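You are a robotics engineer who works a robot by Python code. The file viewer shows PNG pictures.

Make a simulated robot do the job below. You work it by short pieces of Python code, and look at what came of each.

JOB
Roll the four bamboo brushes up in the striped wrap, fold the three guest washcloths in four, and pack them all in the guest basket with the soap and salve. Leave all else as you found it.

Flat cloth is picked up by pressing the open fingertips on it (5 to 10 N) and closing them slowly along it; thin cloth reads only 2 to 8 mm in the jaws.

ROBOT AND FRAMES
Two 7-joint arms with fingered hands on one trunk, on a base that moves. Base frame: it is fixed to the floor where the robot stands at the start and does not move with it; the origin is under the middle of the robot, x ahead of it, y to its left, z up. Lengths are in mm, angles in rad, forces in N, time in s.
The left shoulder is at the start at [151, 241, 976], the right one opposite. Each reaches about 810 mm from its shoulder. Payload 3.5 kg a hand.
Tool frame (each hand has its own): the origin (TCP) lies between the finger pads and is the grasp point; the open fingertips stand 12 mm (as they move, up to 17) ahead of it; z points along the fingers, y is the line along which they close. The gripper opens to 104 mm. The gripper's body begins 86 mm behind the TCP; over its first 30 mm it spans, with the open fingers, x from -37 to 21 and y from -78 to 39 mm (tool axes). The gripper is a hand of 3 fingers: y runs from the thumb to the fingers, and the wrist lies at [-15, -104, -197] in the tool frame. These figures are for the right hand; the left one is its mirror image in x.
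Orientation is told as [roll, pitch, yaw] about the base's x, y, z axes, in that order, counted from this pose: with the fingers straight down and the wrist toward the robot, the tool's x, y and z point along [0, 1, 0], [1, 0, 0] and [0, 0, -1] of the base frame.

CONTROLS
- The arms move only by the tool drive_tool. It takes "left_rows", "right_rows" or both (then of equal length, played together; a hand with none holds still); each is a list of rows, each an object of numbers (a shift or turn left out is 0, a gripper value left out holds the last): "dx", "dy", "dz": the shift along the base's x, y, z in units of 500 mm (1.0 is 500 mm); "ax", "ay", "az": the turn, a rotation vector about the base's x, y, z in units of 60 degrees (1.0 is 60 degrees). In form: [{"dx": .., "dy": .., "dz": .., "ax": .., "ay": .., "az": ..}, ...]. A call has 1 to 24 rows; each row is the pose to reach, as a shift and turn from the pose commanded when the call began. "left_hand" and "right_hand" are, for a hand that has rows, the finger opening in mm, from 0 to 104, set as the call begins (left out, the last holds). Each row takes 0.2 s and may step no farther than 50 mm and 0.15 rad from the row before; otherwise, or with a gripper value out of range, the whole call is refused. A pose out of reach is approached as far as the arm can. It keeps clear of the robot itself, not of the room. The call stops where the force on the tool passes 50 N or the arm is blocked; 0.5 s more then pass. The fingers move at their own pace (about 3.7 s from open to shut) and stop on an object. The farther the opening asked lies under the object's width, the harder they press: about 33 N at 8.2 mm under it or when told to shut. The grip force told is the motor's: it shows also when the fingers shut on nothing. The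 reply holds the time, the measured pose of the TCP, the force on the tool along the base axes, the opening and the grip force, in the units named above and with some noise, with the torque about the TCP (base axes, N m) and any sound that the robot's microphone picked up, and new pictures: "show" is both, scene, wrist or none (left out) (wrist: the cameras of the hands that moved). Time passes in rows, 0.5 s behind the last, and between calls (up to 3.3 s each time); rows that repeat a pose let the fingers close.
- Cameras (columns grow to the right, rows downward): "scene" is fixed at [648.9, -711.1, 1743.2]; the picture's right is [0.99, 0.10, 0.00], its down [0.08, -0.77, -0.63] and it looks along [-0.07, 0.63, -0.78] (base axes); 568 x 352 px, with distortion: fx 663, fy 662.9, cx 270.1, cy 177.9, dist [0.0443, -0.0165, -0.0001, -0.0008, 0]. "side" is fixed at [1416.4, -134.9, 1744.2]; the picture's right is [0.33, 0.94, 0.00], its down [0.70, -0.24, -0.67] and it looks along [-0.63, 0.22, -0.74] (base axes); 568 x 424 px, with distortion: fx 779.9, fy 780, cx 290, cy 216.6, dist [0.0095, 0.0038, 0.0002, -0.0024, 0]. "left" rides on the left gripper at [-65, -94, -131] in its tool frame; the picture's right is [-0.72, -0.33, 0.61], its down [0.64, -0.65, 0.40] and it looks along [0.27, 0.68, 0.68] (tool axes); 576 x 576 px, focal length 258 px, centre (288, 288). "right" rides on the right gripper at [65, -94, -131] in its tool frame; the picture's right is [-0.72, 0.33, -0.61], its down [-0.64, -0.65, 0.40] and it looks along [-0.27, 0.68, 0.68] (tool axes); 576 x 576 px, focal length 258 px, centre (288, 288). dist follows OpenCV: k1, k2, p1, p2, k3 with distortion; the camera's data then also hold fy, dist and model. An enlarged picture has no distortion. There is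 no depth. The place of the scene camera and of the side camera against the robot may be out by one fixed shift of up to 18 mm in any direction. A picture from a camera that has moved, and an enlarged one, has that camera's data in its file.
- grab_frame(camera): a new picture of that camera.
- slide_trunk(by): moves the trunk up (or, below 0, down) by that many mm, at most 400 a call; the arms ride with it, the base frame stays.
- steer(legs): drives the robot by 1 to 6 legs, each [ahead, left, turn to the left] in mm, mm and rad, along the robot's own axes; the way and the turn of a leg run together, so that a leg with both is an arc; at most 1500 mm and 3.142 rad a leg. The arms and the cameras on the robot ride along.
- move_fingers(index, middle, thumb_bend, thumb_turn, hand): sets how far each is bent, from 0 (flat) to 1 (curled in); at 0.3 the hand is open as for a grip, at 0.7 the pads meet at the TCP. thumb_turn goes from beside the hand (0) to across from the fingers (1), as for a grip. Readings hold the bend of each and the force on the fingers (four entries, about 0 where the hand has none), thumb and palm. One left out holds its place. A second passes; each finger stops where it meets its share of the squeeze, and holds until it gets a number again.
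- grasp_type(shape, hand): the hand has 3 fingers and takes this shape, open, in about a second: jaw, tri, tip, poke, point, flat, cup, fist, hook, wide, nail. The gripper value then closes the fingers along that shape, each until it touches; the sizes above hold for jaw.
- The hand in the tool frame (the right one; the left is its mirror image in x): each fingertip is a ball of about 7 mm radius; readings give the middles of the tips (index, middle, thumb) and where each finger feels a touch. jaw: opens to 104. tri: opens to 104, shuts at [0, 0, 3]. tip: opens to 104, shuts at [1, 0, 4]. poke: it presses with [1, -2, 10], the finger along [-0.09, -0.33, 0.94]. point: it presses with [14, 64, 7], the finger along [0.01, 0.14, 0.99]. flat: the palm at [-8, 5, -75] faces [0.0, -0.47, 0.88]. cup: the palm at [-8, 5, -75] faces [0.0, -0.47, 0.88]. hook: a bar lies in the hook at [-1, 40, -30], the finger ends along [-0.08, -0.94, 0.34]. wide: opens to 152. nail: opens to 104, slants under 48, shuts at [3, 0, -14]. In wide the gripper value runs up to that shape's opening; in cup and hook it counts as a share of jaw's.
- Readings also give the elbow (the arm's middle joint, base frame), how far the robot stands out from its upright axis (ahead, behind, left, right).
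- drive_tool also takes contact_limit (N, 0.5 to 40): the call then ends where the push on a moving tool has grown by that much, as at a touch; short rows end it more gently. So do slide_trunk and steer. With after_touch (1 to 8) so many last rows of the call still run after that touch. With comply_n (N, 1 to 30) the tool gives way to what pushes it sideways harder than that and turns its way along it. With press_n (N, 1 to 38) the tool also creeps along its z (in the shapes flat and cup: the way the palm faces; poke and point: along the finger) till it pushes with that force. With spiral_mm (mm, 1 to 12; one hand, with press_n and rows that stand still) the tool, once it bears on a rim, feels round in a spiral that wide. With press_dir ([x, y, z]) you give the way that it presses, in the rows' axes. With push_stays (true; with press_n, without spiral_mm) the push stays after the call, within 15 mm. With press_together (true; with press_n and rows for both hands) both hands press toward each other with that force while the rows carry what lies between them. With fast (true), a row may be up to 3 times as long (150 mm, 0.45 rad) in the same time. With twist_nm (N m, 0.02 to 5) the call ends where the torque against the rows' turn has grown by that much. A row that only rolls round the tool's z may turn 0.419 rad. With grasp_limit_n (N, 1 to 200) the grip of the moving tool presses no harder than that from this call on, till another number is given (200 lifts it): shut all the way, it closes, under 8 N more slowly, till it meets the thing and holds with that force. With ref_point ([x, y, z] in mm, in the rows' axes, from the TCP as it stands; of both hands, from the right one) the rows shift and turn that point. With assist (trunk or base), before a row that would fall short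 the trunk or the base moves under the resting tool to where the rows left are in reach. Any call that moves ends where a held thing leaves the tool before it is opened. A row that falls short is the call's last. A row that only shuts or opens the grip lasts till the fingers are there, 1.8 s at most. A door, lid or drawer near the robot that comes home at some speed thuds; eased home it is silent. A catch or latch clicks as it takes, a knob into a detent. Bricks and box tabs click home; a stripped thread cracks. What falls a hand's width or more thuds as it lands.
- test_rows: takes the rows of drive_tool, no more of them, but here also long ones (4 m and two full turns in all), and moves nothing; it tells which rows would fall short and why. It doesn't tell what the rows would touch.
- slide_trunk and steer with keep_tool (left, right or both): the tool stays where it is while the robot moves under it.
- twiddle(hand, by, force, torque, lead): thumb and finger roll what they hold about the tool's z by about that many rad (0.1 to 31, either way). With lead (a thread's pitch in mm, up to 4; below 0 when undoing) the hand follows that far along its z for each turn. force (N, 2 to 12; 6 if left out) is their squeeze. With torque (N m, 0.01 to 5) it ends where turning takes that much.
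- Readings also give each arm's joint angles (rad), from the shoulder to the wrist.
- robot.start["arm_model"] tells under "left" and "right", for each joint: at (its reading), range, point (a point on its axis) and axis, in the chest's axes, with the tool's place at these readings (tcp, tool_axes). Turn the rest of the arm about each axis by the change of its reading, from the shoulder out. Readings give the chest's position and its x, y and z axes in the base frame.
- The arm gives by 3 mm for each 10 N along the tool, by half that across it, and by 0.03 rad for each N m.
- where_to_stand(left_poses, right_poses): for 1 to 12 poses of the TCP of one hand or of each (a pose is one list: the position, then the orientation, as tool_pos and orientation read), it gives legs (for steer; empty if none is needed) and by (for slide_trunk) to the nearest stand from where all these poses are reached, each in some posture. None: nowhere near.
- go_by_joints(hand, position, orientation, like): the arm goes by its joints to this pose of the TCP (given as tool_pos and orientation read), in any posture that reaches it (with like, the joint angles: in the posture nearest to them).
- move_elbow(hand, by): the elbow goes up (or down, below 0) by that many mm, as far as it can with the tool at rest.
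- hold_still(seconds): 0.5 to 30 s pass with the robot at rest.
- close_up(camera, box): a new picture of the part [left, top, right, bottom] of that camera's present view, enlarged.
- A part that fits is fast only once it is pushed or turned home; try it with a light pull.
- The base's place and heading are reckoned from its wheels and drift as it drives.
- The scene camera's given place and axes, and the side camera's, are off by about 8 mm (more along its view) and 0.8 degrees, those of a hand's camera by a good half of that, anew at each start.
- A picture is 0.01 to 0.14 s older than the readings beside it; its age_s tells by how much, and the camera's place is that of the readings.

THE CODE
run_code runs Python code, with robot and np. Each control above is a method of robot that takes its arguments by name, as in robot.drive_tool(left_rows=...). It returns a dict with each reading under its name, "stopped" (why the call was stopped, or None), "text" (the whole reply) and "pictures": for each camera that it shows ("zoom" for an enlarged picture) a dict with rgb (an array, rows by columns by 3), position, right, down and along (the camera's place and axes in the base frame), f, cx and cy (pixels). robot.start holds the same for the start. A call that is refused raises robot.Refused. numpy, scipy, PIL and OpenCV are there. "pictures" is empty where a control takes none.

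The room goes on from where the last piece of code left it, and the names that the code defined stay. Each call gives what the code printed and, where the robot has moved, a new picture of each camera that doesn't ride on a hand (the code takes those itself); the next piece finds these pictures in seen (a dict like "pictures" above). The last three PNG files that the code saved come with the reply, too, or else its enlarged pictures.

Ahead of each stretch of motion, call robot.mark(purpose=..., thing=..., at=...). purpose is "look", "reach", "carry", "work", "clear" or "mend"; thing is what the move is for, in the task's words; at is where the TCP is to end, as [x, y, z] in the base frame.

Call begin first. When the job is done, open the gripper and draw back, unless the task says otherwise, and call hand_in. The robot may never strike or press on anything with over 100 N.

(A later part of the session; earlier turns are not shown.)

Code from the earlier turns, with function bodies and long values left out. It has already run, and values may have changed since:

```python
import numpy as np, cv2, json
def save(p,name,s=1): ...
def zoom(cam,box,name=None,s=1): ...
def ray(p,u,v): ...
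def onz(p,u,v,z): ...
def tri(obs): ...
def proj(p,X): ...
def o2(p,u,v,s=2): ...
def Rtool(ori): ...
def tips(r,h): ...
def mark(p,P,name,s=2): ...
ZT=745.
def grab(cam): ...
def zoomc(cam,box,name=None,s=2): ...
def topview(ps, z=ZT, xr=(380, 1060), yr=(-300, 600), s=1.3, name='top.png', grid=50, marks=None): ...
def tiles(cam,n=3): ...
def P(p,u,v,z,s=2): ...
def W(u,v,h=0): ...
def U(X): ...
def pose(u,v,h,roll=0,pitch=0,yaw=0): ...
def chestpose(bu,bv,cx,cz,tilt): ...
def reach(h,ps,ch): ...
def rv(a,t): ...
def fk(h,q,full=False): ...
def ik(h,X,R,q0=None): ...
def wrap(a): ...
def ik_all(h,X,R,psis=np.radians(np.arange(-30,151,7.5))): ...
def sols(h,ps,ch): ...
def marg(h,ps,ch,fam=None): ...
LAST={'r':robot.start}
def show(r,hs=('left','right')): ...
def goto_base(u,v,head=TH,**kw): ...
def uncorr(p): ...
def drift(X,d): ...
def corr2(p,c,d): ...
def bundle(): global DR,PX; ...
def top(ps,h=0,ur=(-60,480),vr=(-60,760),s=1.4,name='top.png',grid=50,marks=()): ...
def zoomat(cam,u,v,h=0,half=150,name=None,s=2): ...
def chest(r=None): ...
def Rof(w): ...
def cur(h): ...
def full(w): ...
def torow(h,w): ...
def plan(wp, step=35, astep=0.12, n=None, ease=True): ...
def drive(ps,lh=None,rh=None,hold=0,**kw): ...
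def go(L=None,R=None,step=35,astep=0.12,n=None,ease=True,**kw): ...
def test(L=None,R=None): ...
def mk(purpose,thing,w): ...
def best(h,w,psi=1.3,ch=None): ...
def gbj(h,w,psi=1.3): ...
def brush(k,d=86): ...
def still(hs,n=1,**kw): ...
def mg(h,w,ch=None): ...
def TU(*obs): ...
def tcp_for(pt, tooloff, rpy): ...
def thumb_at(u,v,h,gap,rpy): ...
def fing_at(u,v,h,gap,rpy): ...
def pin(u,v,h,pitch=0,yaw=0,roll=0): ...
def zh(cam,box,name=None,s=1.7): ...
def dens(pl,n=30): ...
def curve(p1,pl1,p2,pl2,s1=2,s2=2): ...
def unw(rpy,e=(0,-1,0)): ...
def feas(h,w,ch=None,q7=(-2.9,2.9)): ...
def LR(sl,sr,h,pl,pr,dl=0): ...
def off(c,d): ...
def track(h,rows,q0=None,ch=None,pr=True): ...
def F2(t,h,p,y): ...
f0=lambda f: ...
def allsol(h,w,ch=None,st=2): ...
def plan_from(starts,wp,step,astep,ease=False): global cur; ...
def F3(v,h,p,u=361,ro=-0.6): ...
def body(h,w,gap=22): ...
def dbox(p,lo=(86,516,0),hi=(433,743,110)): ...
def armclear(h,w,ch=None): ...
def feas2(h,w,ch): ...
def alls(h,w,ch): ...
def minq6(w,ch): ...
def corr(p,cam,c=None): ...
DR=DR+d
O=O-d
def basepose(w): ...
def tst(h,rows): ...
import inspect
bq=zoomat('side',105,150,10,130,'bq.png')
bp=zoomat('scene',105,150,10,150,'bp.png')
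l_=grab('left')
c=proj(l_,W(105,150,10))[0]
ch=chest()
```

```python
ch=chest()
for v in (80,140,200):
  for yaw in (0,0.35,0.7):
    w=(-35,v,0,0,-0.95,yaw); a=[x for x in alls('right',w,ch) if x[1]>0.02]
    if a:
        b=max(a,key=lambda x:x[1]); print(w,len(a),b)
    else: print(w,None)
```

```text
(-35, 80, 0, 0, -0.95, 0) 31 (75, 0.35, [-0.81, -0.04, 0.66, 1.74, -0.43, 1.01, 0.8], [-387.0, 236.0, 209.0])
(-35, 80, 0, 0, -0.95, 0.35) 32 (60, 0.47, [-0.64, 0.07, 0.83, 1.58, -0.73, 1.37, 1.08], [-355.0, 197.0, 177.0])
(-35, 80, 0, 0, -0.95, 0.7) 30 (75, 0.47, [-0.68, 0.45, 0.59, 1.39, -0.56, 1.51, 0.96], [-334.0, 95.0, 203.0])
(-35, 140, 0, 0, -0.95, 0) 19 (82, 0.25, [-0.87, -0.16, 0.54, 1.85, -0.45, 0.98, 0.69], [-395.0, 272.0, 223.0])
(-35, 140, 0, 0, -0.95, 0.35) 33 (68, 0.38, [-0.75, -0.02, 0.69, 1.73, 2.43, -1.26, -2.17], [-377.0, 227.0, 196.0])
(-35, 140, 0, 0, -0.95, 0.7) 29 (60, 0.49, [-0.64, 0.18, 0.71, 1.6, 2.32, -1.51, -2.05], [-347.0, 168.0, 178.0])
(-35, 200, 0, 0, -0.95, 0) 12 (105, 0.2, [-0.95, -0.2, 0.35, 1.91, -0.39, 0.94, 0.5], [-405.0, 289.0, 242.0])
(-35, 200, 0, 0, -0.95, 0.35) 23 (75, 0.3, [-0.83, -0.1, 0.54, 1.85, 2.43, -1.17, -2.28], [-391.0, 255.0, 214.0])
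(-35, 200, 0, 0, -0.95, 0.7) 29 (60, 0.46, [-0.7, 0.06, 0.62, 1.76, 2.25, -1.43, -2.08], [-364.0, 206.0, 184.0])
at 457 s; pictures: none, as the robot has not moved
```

```python
def nat(w,ch):
    a=[x for x in alls('right',w,ch) if x[2][5]<0 and abs(x[2][4])<2.6 and abs(x[2][6])<2.6 and 20<=x[0]<=110]
    if not a: return None
    b=max(a,key=lambda x:min(x[1],0.4)-abs(x[0]-65)/400); return b
PS={'o start':fing_at(180,144,9,104,(0,0.3,0)),'o end':fing_at(88,144,9,104,(0,0.3,0)),'p start':fing_at(440,180,9,104,(0,0.25,0)),
 'scoop0':(-45,140,-5,0,-0.95,0),'scoop':(-12,140,12,0,-0.95,0),'lift':(30,150,140,0,-0.7,0),'mid':(170,330,230,0,-0.5,0),'far':(405,599,200,0,-0.6,0),'rel':(225,599,60,0,-0.35,0),
 'tin':(36,592,15,0,0.2,1.57),'soap':(36,677,15,0,0,1.57),'tin2':(140,600,22,0,0,1.57),'soap2':(125,680,22,0,0,1.57)}
for bu,bv in [(-259,631),(-259,600),(-245,660)]:
    ch2=chestpose(bu,bv,62,1142,0.185); print(bu,bv)
    for k,w in PS.items(): print('  ',k,np.round(w[:3]),nat(w,ch2))
```

```text
-259 631
   o start [125. 144.  30.] (68, 0.67, [-0.18, 1.11, 0.26, 1.85, 1.07, -1.22, 0.14], [-196.0, 117.0, 265.0])
   o end [ 33. 144.  30.] (68, 0.43, [-0.66, 0.92, 0.69, 2.08, 1.07, -1.22, 0.06], [-288.0, 139.0, 265.0])
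   p start [384. 180.  28.] (68, 0.47, [1.35, 0.62, -1.08, 0.51, 1.27, -1.01, -0.19], [67.0, 236.0, 302.0])
   scoop0 [-45 140  -5] (45, 0.42, [-0.49, 0.02, 1.02, 1.51, 2.37, -1.19, -1.99], [-353.0, 360.0, 148.0])
   scoop [-12 140  12] (45, 0.46, [-0.51, 0.06, 0.94, 1.61, 2.4, -1.05, -1.96], [-357.0, 350.0, 152.0])
   lift [ 30 150 140] (60, 0.28, [-0.85, 0.28, 0.99, 2.23, 2.0, -0.54, -1.13], [-413.0, 285.0, 235.0])
   mid [170 330 230] None
   far [405 599 200] (68, 0.68, [1.26, 0.28, -1.22, 1.63, -0.07, -1.31, 1.25], [89.0, 334.0, 260.0])
   rel [225 599  60] (60, 0.4, [0.88, 0.36, -1.35, 2.03, -0.22, -1.61, 1.35], [14.0, 310.0, 172.0])
   tin [ 36 592  15] (68, 0.31, [0.94, 0.56, -1.37, 2.21, 0.89, -1.3, -0.06], [12.0, 253.0, 201.0])
   soap [ 36 677  15] (68, 0.43, [0.98, 0.42, -1.46, 2.08, 0.84, -1.06, -0.0], [29.0, 294.0, 194.0])
   tin2 [140 600  22] (68, 0.64, [0.99, 0.57, -1.21, 1.88, 1.22, -1.06, -0.47], [22.0, 249.0, 214.0])
   soap2 [125 680  22] (68, 0.72, [1.06, 0.36, -1.34, 1.8, 1.1, -1.04, -0.28], [51.0, 310.0, 211.0])
-259 600
   o start [125. 144.  30.] (68, 0.58, [-0.15, 1.1, 0.2, 1.94, 1.02, -1.24, 0.25], [-194.0, 88.0, 261.0])
   o end [ 33. 144.  30.] (68, 0.33, [-0.65, 0.92, 0.64, 2.18, 1.0, -1.24, 0.17], [-288.0, 110.0, 262.0])
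   p start [384. 180.  28.] (68, 0.67, [1.3, 0.65, -1.06, 0.7, 1.18, -1.04, -0.02], [57.0, 196.0, 293.0])
   scoop0 [-45 140  -5] (53, 0.38, [-0.58, -0.02, 0.9, 1.6, 2.46, -1.11, -2.07], [-374.0, 343.0, 163.0])
   scoop [-12 140  12] (45, 0.38, [-0.54, -0.03, 0.9, 1.7, 2.38, -1.02, -1.98], [-364.0, 345.0, 155.0])
   lift [ 30 150 140] (68, 0.18, [-0.96, 0.29, 0.9, 2.33, 2.05, -0.38, -1.19], [-428.0, 252.0, 261.0])
   mid [170 330 230] None
   far [405 599 200] (68, 0.59, [1.28, 0.18, -1.24, 1.55, -0.09, -1.33, 1.27], [94.0, 331.0, 262.0])
   rel [225 599  60] (53, 0.4, [0.81, 0.24, -1.28, 1.95, -0.29, -1.61, 1.26], [4.0, 315.0, 155.0])
   tin [ 36 592  15] (68, 0.37, [0.99, 0.46, -1.42, 2.14, 0.87, -1.3, -0.0], [29.0, 251.0, 199.0])
   soap [ 36 677  15] (68, 0.51, [1.01, 0.31, -1.49, 2.01, 0.83, -1.06, 0.05], [41.0, 293.0, 194.0])
   tin2 [140 600  22] (68, 0.68, [1.02, 0.49, -1.26, 1.83, 1.18, -1.05, -0.41], [36.0, 242.0, 213.0])
   soap2 [125 680  22] (68, 0.67, [1.08, 0.27, -1.37, 1.72, 1.08, -1.03, -0.24], [60.0, 308.0, 212.0])
-245 660
   o start [125. 144.  30.] (68, 0.72, [-0.28, 1.1, 0.38, 1.79, 1.13, -1.2, 0.04], [-196.0, 146.0, 268.0])
   o end [ 33. 144.  30.] (68, 0.45, [-0.7, 0.89, 0.78, 2.01, 1.13, -1.21, -0.07], [-285.0, 172.0, 268.0])
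   p start [384. 180.  28.] (68, 0.47, [1.33, 0.68, -1.06, 0.51, 1.31, -1.01, -0.26], [71.0, 250.0, 303.0])
   scoop0 [-45 140  -5] (45, 0.48, [-0.47, 0.09, 1.07, 1.39, 2.38, -1.27, -1.97], [-333.0, 367.0, 148.0])
   scoop [-12 140  12] (45, 0.45, [-0.49, 0.12, 1.0, 1.5, 2.41, -1.13, -1.94], [-336.0, 361.0, 152.0])
   lift [ 30 150 140] (53, 0.38, [-0.74, 0.24, 1.1, 2.13, 1.99, -0.73, -1.13], [-385.0, 322.0, 211.0])
   mid [170 330 230] None
   far [405 599 200] (68, 0.67, [1.23, 0.38, -1.2, 1.76, -0.06, -1.33, 1.24], [92.0, 333.0, 255.0])
   rel [225 599  60] (68, 0.38, [0.95, 0.48, -1.45, 2.13, -0.18, -1.63, 1.45], [33.0, 306.0, 193.0])
   tin [ 36 592  15] (68, 0.22, [0.87, 0.67, -1.33, 2.29, 0.88, -1.3, -0.1], [3.0, 255.0, 201.0])
   soap [ 36 677  15] (68, 0.33, [0.93, 0.52, -1.44, 2.18, 0.82, -1.07, -0.02], [26.0, 294.0, 193.0])
   tin2 [140 600  22] (68, 0.55, [0.92, 0.67, -1.16, 1.96, 1.23, -1.07, -0.5], [15.0, 253.0, 214.0])
   soap2 [125 680  22] (68, 0.61, [1.02, 0.46, -1.31, 1.91, 1.09, -1.05, -0.28], [50.0, 311.0, 208.0])
at 457 s; pictures: none, as the robot has not moved
```

```python
hov=fing_at(183,144,48,104,(0,0.3,0)); print(np.round(hov,2))
wp=[(228,599,90,-0.03,-0.22,0),(228,585,152,0,-0.12,0),(215,480,172,0,0.05,0),(170,270,135,0,0.25,0),hov]
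ps=plan({'right':wp},[28,35,42,45,35],0.12)
print(len(ps['right']),tst('right',ps['right'])); o=track('right',ps['right'],pr=False); print([(a[0],a[1],a[2]) for a in o]); print(o[-1])
```

```text
[127.53 144.    69.35   0.     0.3    0.  ]
18 every row is in reach
[(68, np.float64(0.26), np.float64(0.05)), (68, np.float64(0.23), np.float64(0.05)), (68, np.float64(0.19), np.float64(0.07)), (68, np.float64(0.13), np.float64(0.1)), (68, np.float64(0.09), np.float64(0.11)), (68, np.float64(0.06), np.float64(0.11)), (68, np.float64(0.03), np.float64(0.14)), (68, np.float64(0.02), np.float64(0.14)), (68, np.float64(0.04), np.float64(0.15)), (68, np.float64(0.09), np.float64(0.16)), (68, np.float64(0.15), np.float64(0.16)), (68, np.float64(0.14), np.float64(0.14)), (68, np.float64(0.12), np.float64(0.13)), (75, np.float64(0.11), np.float64(0.17)), (82, np.float64(0.12), np.float64(0.16)), (82, np.float64(0.13), np.float64(0.28)), (90, np.float64(0.15), np.float64(0.26)), (90, np.float64(0.17), np.float64(0.49))]
(90, np.float64(0.17), np.float64(0.49), array([ 0.42,  1.46, -0.62,  2.35,  0.94, -1.16,  0.94]))
at 457 s; pictures: scene, side
```

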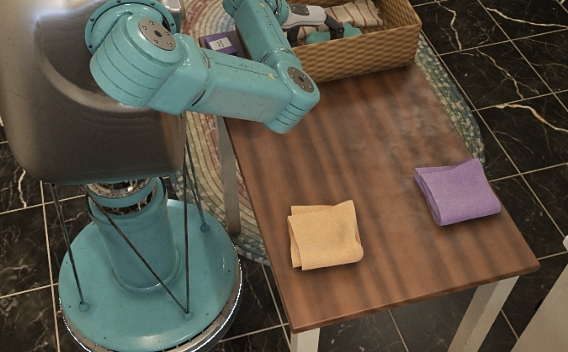

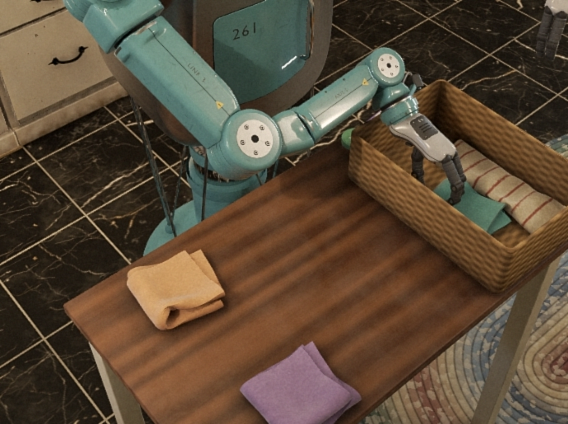

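```python
mk('clear','teal guest washcloth',(232,560,160))
wp=[(229,599,90,-0.03,-0.24,0),(232,560,160,0,-0.18,0)]
ps=plan({'right':wp},[28,32],0.12); print(tst('right',ps['right']))
r=drive(ps)
mk('reach','orange guest washcloth',hov)
r=goto_base(-255,635,keep_tool='both'); LAST['r']=r; show(r); print(r['robot x, y, heading'], U(np.r_[r['robot x, y, heading'][:2],0]), U(chest()[0]), r['trunk travel left (down, up)'])
l_=grab('left'); save(l_,'l_.png',1.6)
```

```text
every row is in reach
t 458.2 stopped: None 
  right uvh [231.4 559.5 160.5] rpy [ 0.01 -0.18 -0.01] F [ 0.4  0.6 -0.1] gap 61.8 grip 0.1 q [ 1.4  -0.01 -1.48  1.87  0.4  -1.89  1.61] elb [136. 271. 291.]
   ["right joints allow a turn about the tool's z of: [1.396, -3.491]"]
t 462.0 stopped: None 
  left uvh [213.9 856.7 214.7] rpy [-0.    0.1  -1.19] F [ 0.5 -0.2  0. ] gap 54.1 grip 0.0 q [ 1.52  1.06 -1.18  1.92  1.72 -1.27 -0.37] elb [  -9. 1121.  365.]
  right uvh [232.5 556.8 160.1] rpy [ 0.01 -0.18  0.  ] F [0.5 0.8 0.1] gap 61.8 grip 0.1 q [ 1.37  0.53 -1.4   2.21  0.44 -1.73  1.49] elb [ 83. 263. 296.]
[143.2, 259.4, 0.381] [-264.46  633.11 -745.  ] [-194.99  630.59  398.1 ] [-237.0, 517.0]
at 462 s; pictures: scene, side, l_.png
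```

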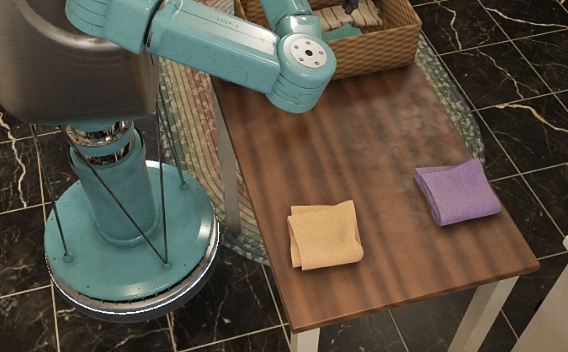

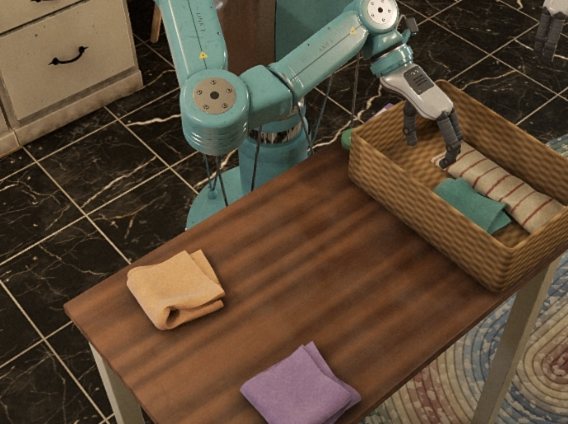

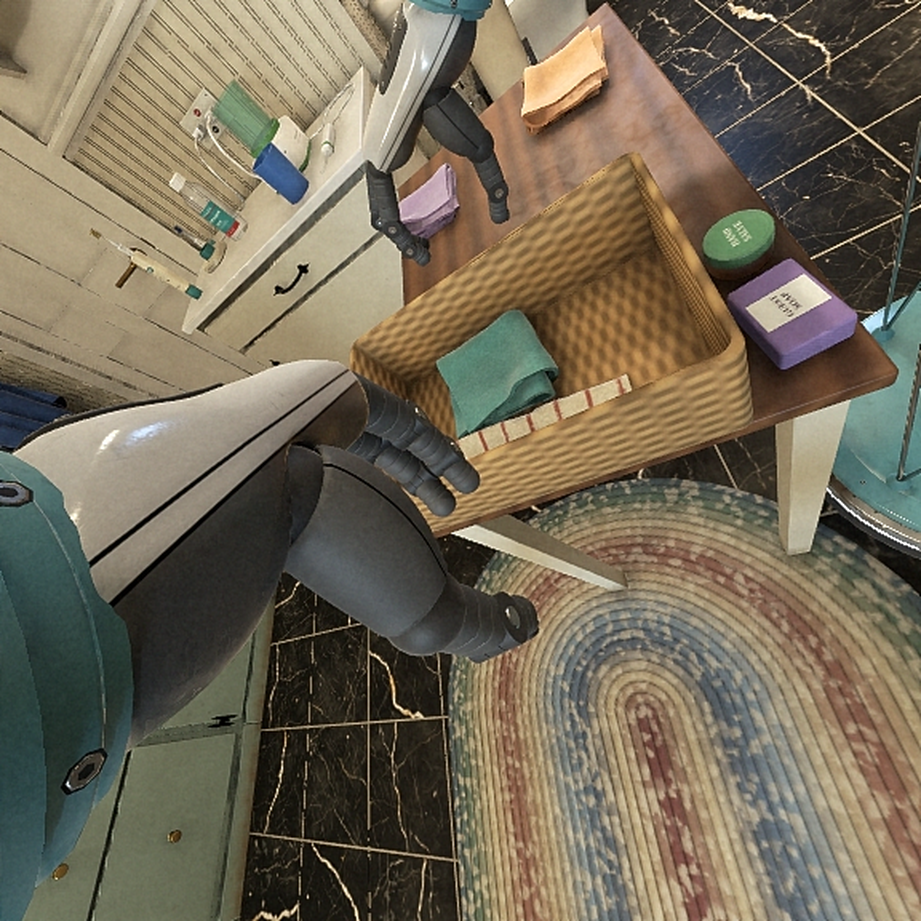

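```python
c=proj(l_,W(36,640,20))[0]; zl=zh('left',[c[0]-62,c[1]-62,c[0]+62,c[1]+62],'zl.png')
mark(zl,np.array([W(7,709,26),W(54,712,26),W(65,645,26),W(18,640,26),W(36,592,25),W(-2,745,0.5)]),'m.png',1.7)
hov=fing_at(183,144,48,104,(0,0.3,0))
wp=[(225,450,168,0,0.0,0),(175,260,130,0,0.24,0),hov]
ps=plan({'right':wp},[40,45,35],0.12)
print(len(ps['right']),tst('right',ps['right'])); o=track('right',ps['right'],pr=False); print([(a[0],float(a[1]),float(a[2])) for a in o]); print(o[-1])
print(DR, O)
```

```text
13 every row is in reach
[(82, 0.28, 0.11), (82, 0.26, 0.1), (82, 0.25, 0.12), (82, 0.25, 0.12), (82, 0.26, 0.13), (82, 0.29, 0.14), (82, 0.33, 0.16), (82, 0.38, 0.31), (82, 0.42, 0.49), (98, 0.47, 0.41), (105, 0.52, 0.23), (112, 0.57, 0.14), (112, 0.61, 0.12)]
(112, np.float64(0.61), np.float64(0.12), array([ 0.15,  1.78, -0.52,  1.91,  1.45, -0.66,  0.39]))
[ 2.56 -2.43  0.  ] [ 620.44 -233.57    0.  ]
at 462 s; pictures: scene, side, zl.png, m.png
```

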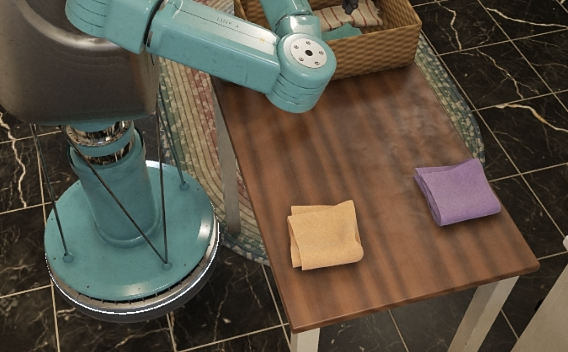

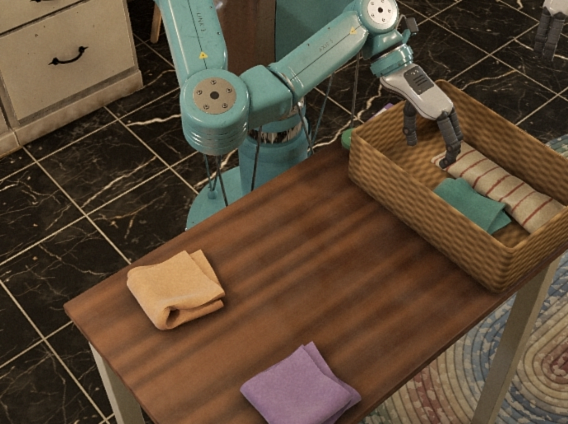

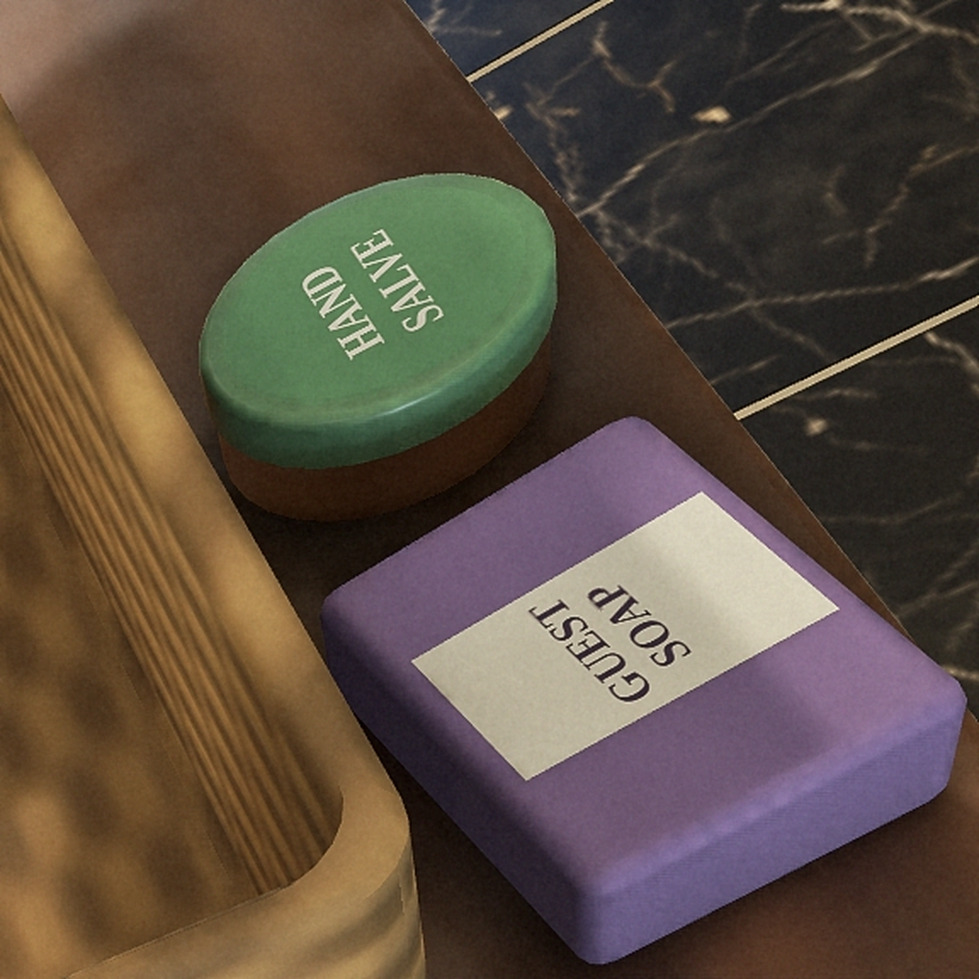

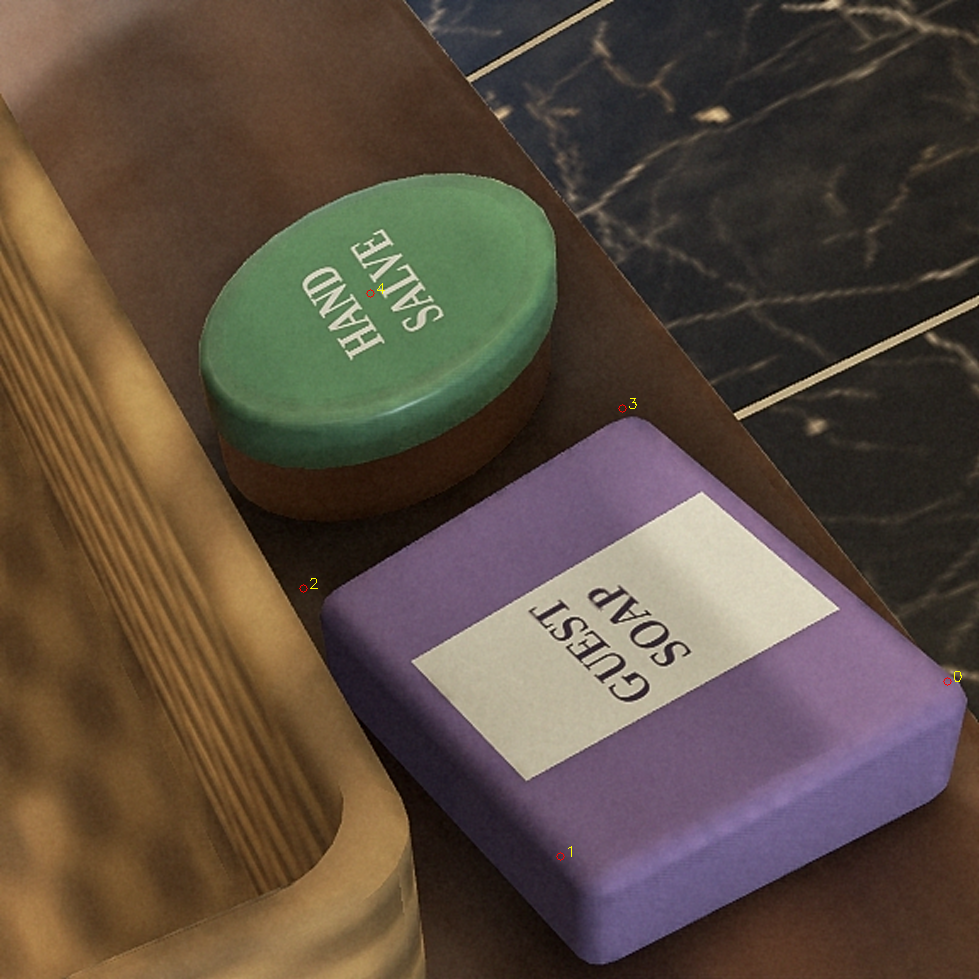

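```python
mk('reach','orange guest washcloth',hov)
r=drive(ps,rh=104)
print([U(t).round(0) for t in tips(r,'right')])
r_=grab('right'); save(r_,'r_.png',1.6)
bq=zoomat('side',105,150,20,150,'bq.png'); bp=zoomat('scene',105,150,20,170,'bp.png')
```

```text
t 465.0 stopped: None 
  right uvh [126.9 143.6  68.8] rpy [0.  0.3 0. ] F [0.6 0.3 1.1] gap 103.0 grip 0.0 q [ 1.09  1.67 -1.32  1.91  1.37 -0.83  0.34] elb [-168.   87.  400.]
   ["right joints allow a turn about the tool's z of: [2.793, -2.967]"]
[array([177., 150.,  50.]), array([182., 132.,  48.]), array([ 69., 144.,  84.])]
at 465 s; pictures: scene, side, r_.png, bq.png, bp.png
```

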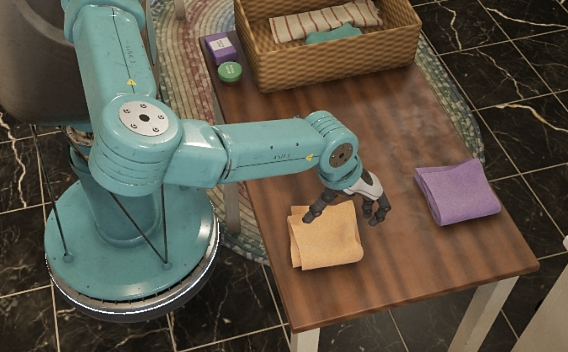

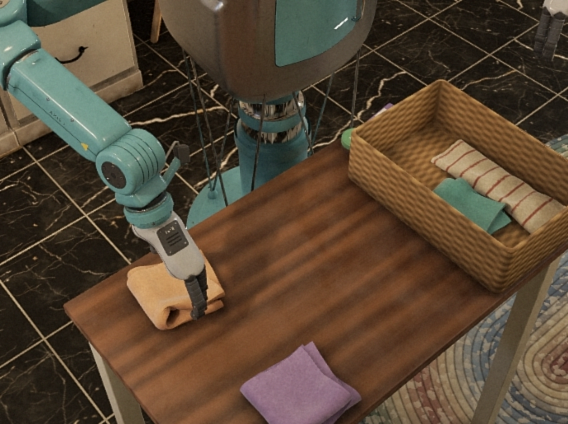

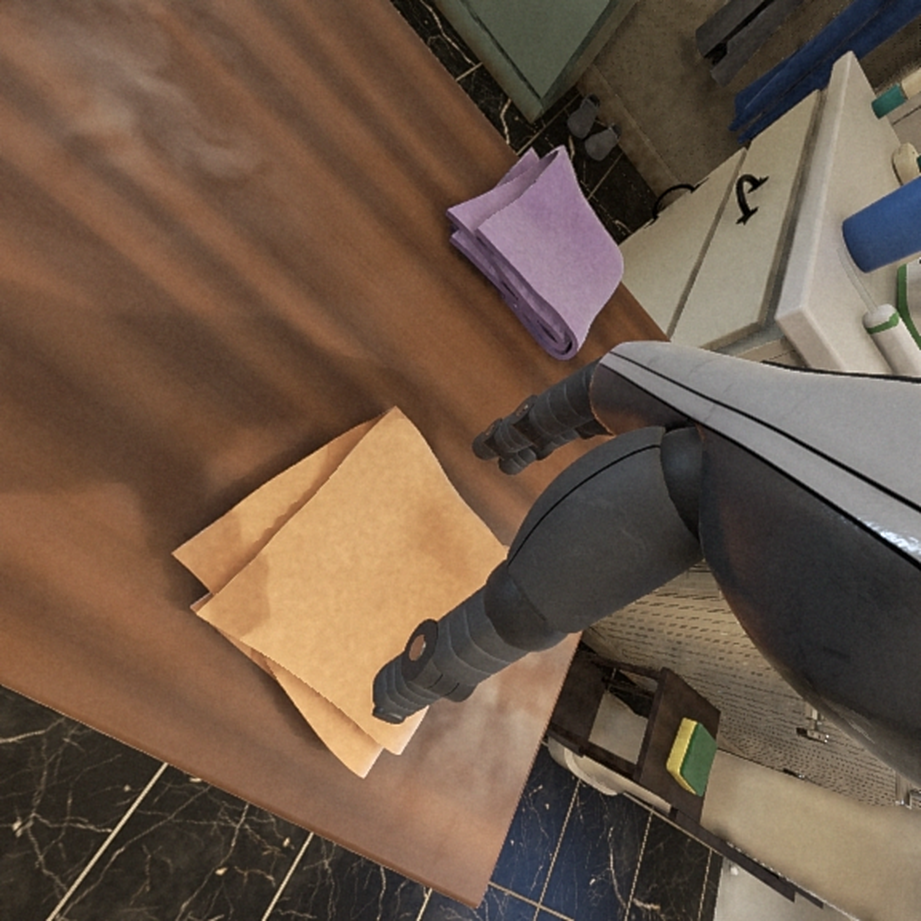

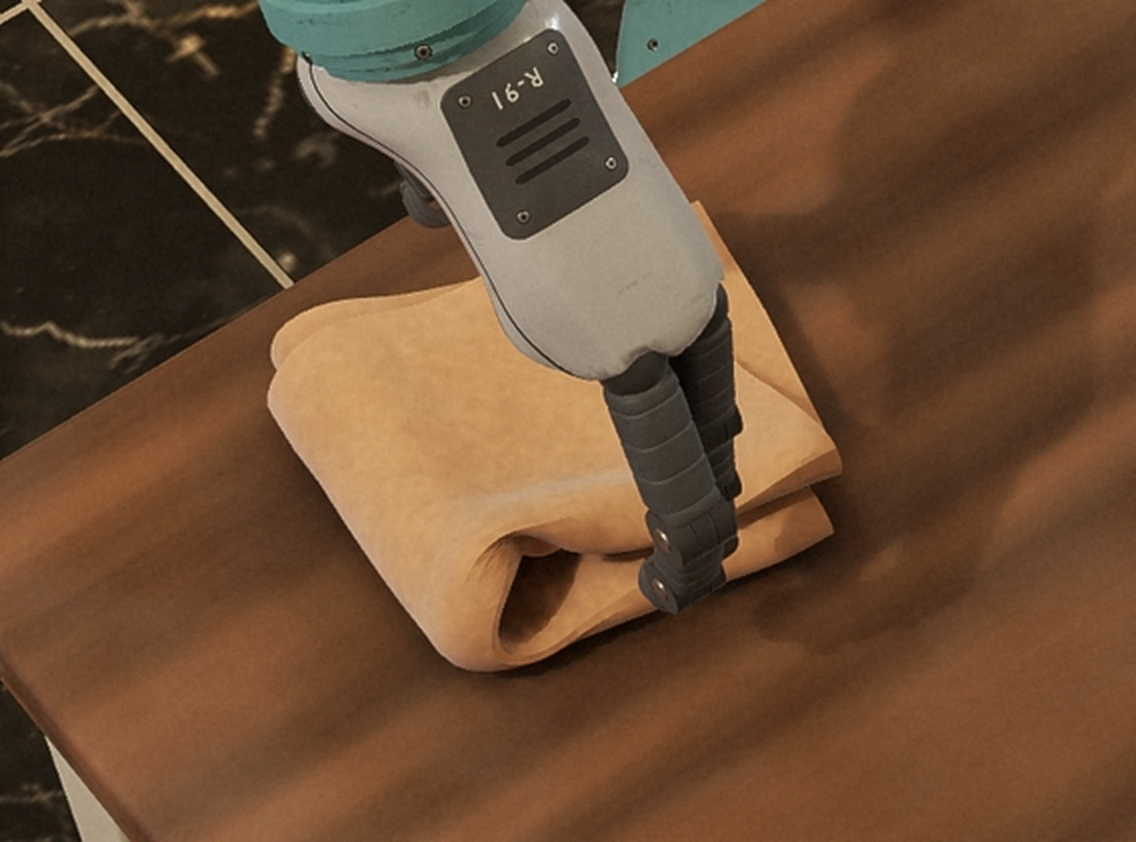

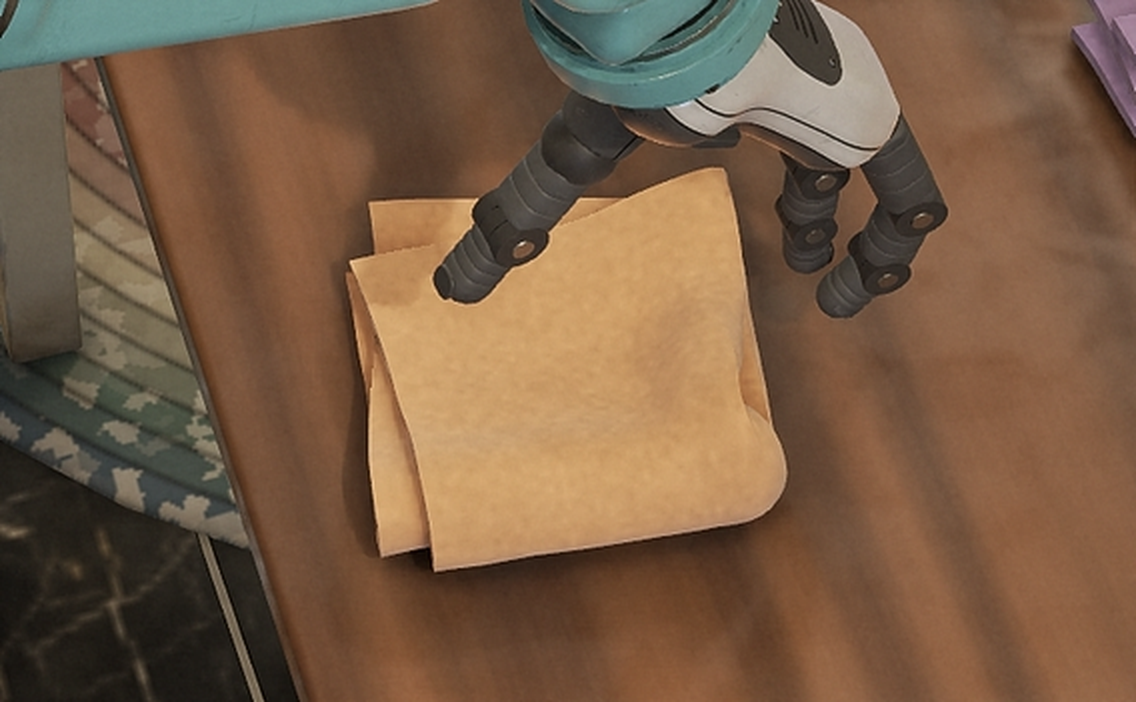

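```python
o3=(0,0.3,0)
wp=[fing_at(183,145,22,104,o3),fing_at(180,145,11,104,o3),fing_at(168,145,10,104,o3),fing_at(116,145,10,104,o3)]
ps=plan({'right':wp},[16,10,10,13],0.1)
print(len(ps['right']),tst('right',ps['right']))
mk('work','orange guest washcloth',fing_at(95,145,10,104,o3))
r=drive(ps)
print([U(t).round(0) for t in tips(r,'right')], r['right_fingertips'])
r_=grab('right'); save(r_,'r_.png',1.6)
bq=zoomat('side',55,150,20,150,'bq.png'); bp=zoomat('scene',55,150,20,170,'bp.png')
```

```text
9 every row is in reach
t 467.3 stopped: None 
  right uvh [ 61.5 145.3  31.8] rpy [-0.    0.31 -0.  ] F [1.2 0.2 0.3] gap 103.0 grip 0.1 q [ 1.04  1.79 -1.51  2.03  1.21 -0.62  0.45] elb [-199.   89.  420.]
   ["right joints allow a turn about the tool's z of: [2.618, 0.0]"]
[array([112., 152.,  12.]), array([116., 134.,  11.]), array([  3., 146.,  48.])] [[6.6, 53.7, 3.8], [-11.3, 58.7, 3.6], [0.2, -60.3, 2.2]]
at 467 s; pictures: scene, side, r_.png, bq.png, bp.png
```

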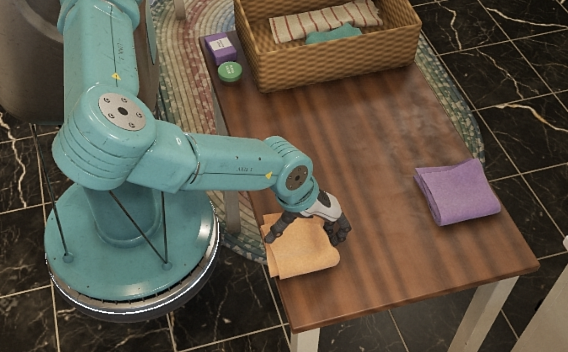

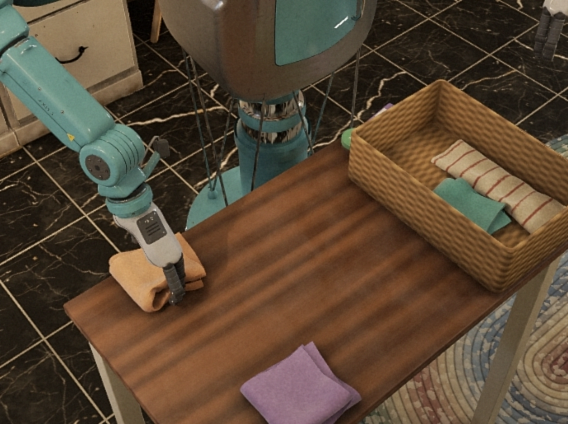

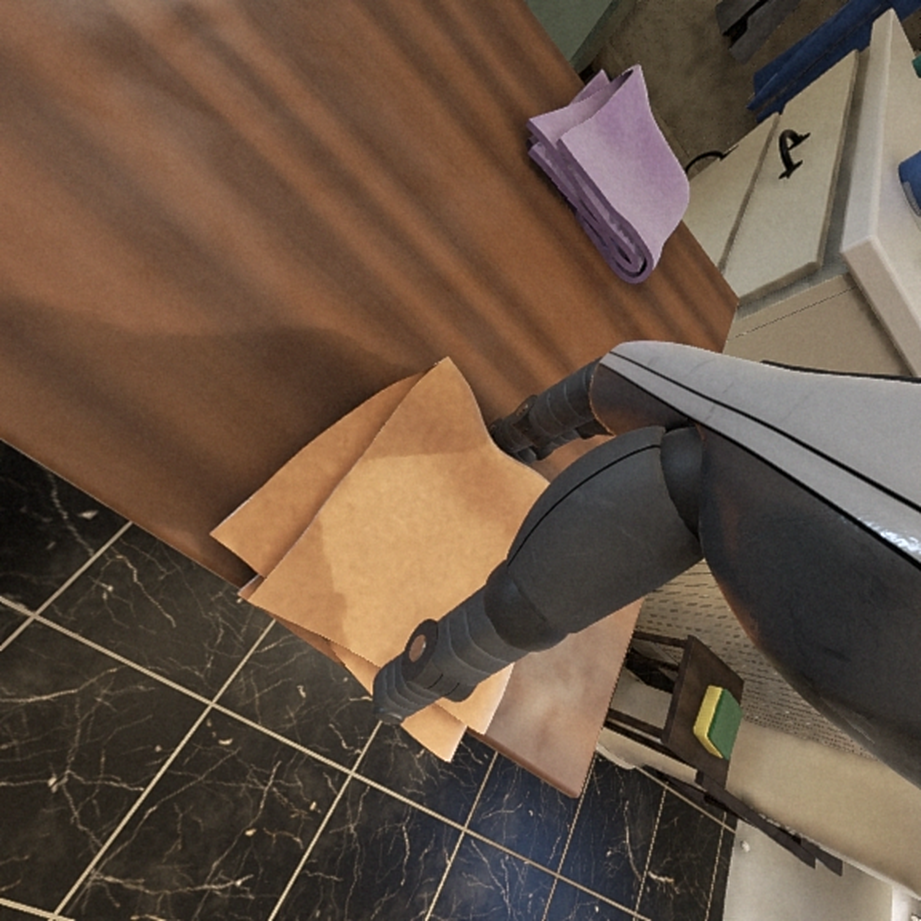

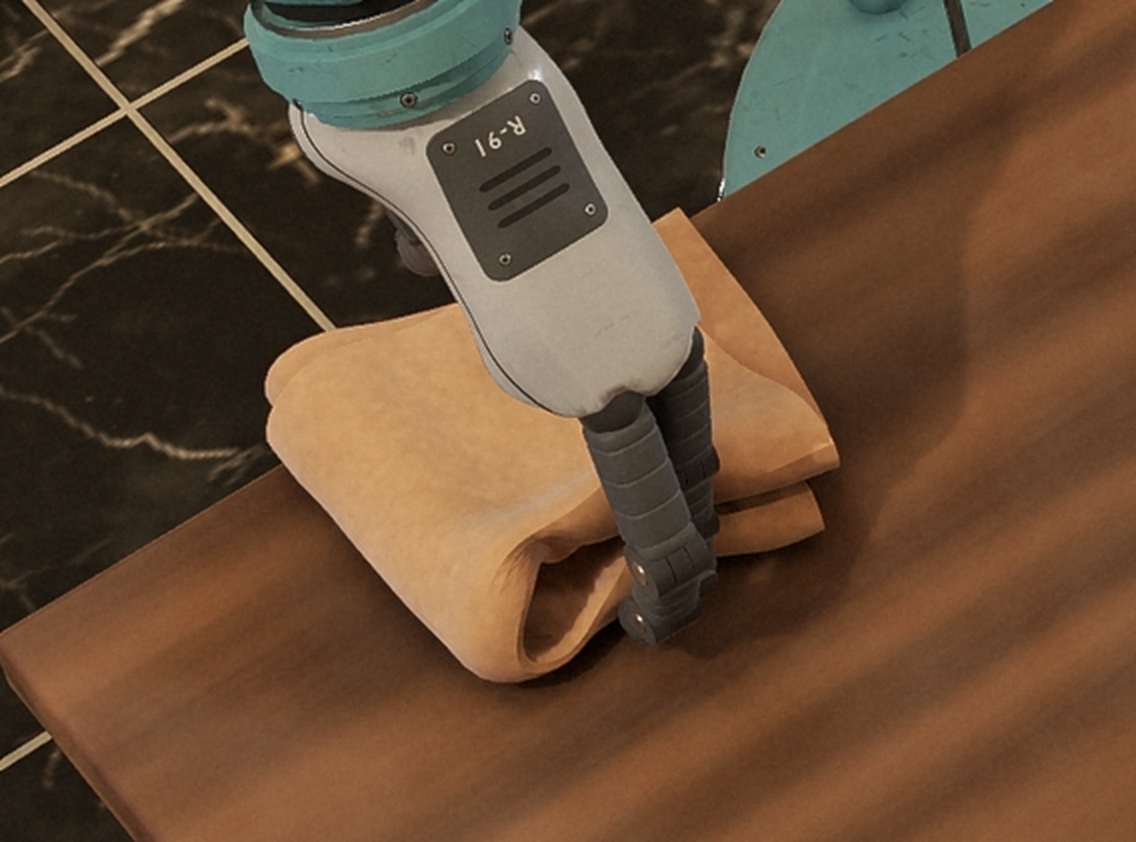

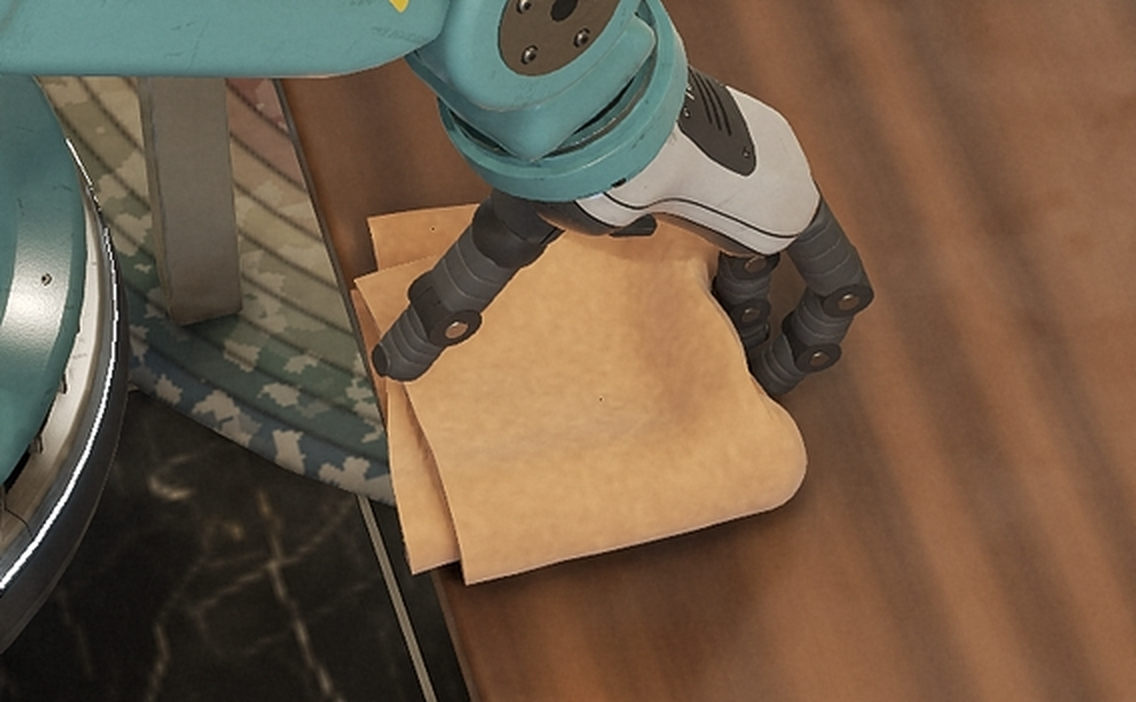

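```python
print('bot left corner',TU((r_,210,535,1.6),(bp,368,218,2),(bq,680,208,2)))
print('top left corner',TU((r_,248,601,1.6),(bp,355,280,2)))
print('2nd left corner',TU((r_,238,594,1.6),(bp,351,292,2)))
print('inner loop',TU((r_,450,760,1.6),(bp,413,573,2)))
print('outer loop',TU((r_,486,734,1.6),(bp,466,583,2)))
for px in [(0,437),(130,520),(520,760),(570,796)]: print('edge',U(P(r_,*px,ZT+0.5,1.6)).round(1))
c=proj(r_,W(0,150,10))[0]; zr=zh('right',[c[0]-100,c[1]-110,c[0]+100,c[1]+90],'zr.png')
print(r['text'])
```

```text
bot left corner (array([  9.3, 217.8,  16.7]), [0.8, 0.9, 0.4])
top left corner (array([ -0.5, 195.1,  18.1]), [0.6, 0.6])
2nd left corner (array([ -1.1, 198.3,   7.3]), [0.5, 0.5])
inner loop (array([-9.7, 93.5, 14.5]), [0.4, 0.4])
outer loop (array([ 4.5, 84.8, 16.8]), [0.2, 0.2])
edge [ -0.9 284.7   0.5]
edge [ -0.7 241.5   0.5]
edge [ 3.2 48.3  0.5]
edge [ 2.  11.2  0.5]
clock: 467.3
left_tool_pos: [507.5, 642.1, 959.3]
left_orientation: [-0.002, 0.1, -0.819]
left_wrist_force: [0.2, 0.4, 0.3]
left_ft_torque: [-0.03, 0.05, -0.02]
left_finger_gap: 54.1
left_finger_force: 0.1
left_shape: jaw
left_bend: [0.49, 0.5, 0.49, 1.0]
left_finger forces: [0.0, 0.0, 0.0, 0.0, 0.0, 0.0]
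left_fingertips: [[-6.2, 34.2, 3.9], [11.1, 33.7, 4.2], [0.0, -34.8, 2.5]]
left_joint angles: [1.518, 1.054, -1.185, 1.915, 1.717, -1.267, -0.375]
left_elbow: [203.0, 807.0, 1110.0]
right_tool_pos: [624.7, -75.8, 776.8]
right_orientation: [-0.005, 0.306, 0.372]
right_wrist_force: [1.1, 0.6, 0.3]
right_ft_torque: [-0.06, 0.12, 0.03]
right_finger_gap: 103.0
right_finger_force: 0.1
right_shape: jaw
right_bend: [0.33, 0.3, 0.33, 0.97]
right_finger forces: [0.0, 0.0, 0.1, 0.0, 0.0, 0.1]
right_fingertips: [[6.6, 53.7, 3.8], [-11.3, 58.7, 3.6], [0.2, -60.3, 2.2]]
right_joint angles: [1.045, 1.787, -1.513, 2.033, 1.211, -0.623, 0.449]
right_elbow: [403.0, -223.0, 1165.0]
right joints allow a turn about the tool's z of: [2.618, 0.0]
trunk travel left (down, up): [-237.0, 517.0]
robot x, y, heading: [143.1, 259.4, 0.381]
stands out: [520.0, 240.0, 560.0, 600.0]
chest position: [209.0, 282.5, 1143.7]
chest axes: [[0.913, 0.3647, -0.183], [-0.371, 0.9286, 0.0], [0.17, 0.0679, 0.9831]]
at 467 s; pictures: zr.png
```

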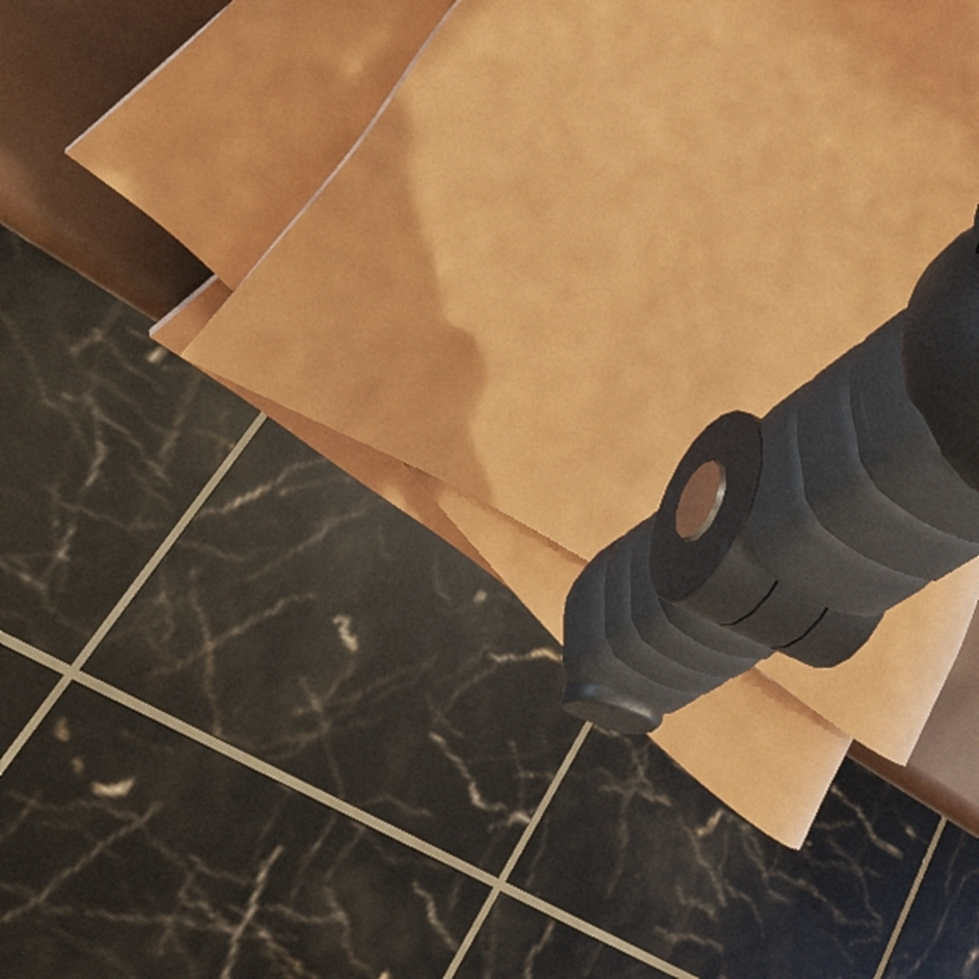

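```python
r=robot.move_elbow(hand='right',by=-190); show(r,['right']); print(r['text'].split('\n')[0])
wp=[fing_at(81,145,10,104,o3)]
ps=plan({'right':wp},10,0.1)
print(len(ps['right']),tst('right',ps['right']))
r=drive(ps)
print([U(t).round(0) for t in tips(r,'right')], r['right_fingertips'])
r_=grab('right'); save(r_,'r_.png',1.6)
bq=zoomat('side',20,150,10,150,'bq.png'); bp=zoomat('scene',20,150,10,170,'bp.png')
```

```text
t 470.0 stopped: None 
  right uvh [ 61.3 145.1  32.2] rpy [-0.01  0.31 -0.  ] F [ 0.3 -0.1 -0.1] gap 104.0 grip 0.0 q [ 2.72  2.28 -2.55  2.03  0.99 -1.36  0.02] elb [-258.  150.  231.]
clock: 470.0
4 every row is in reach
t 471.2 stopped: None 
  right uvh [ 25.7 145.2  31. ] rpy [0.  0.3 0. ] F [ 0.7 -0.3  0.2] gap 104.0 grip 0.1 q [ 2.48  2.29 -2.42  2.11  1.05 -1.26  0.02] elb [-294.  149.  256.]
   ["right joints allow a turn about the tool's z of: [0.524, -3.316]"]
[array([ 81., 151.,  11.]), array([ 81., 134.,  10.]), array([-31., 146.,  47.])] [[5.8, 58.5, 2.8], [-11.3, 58.7, 3.6], [0.6, -59.2, 1.3]]
at 471 s; pictures: scene, side, r_.png, bq.png, bp.png
```

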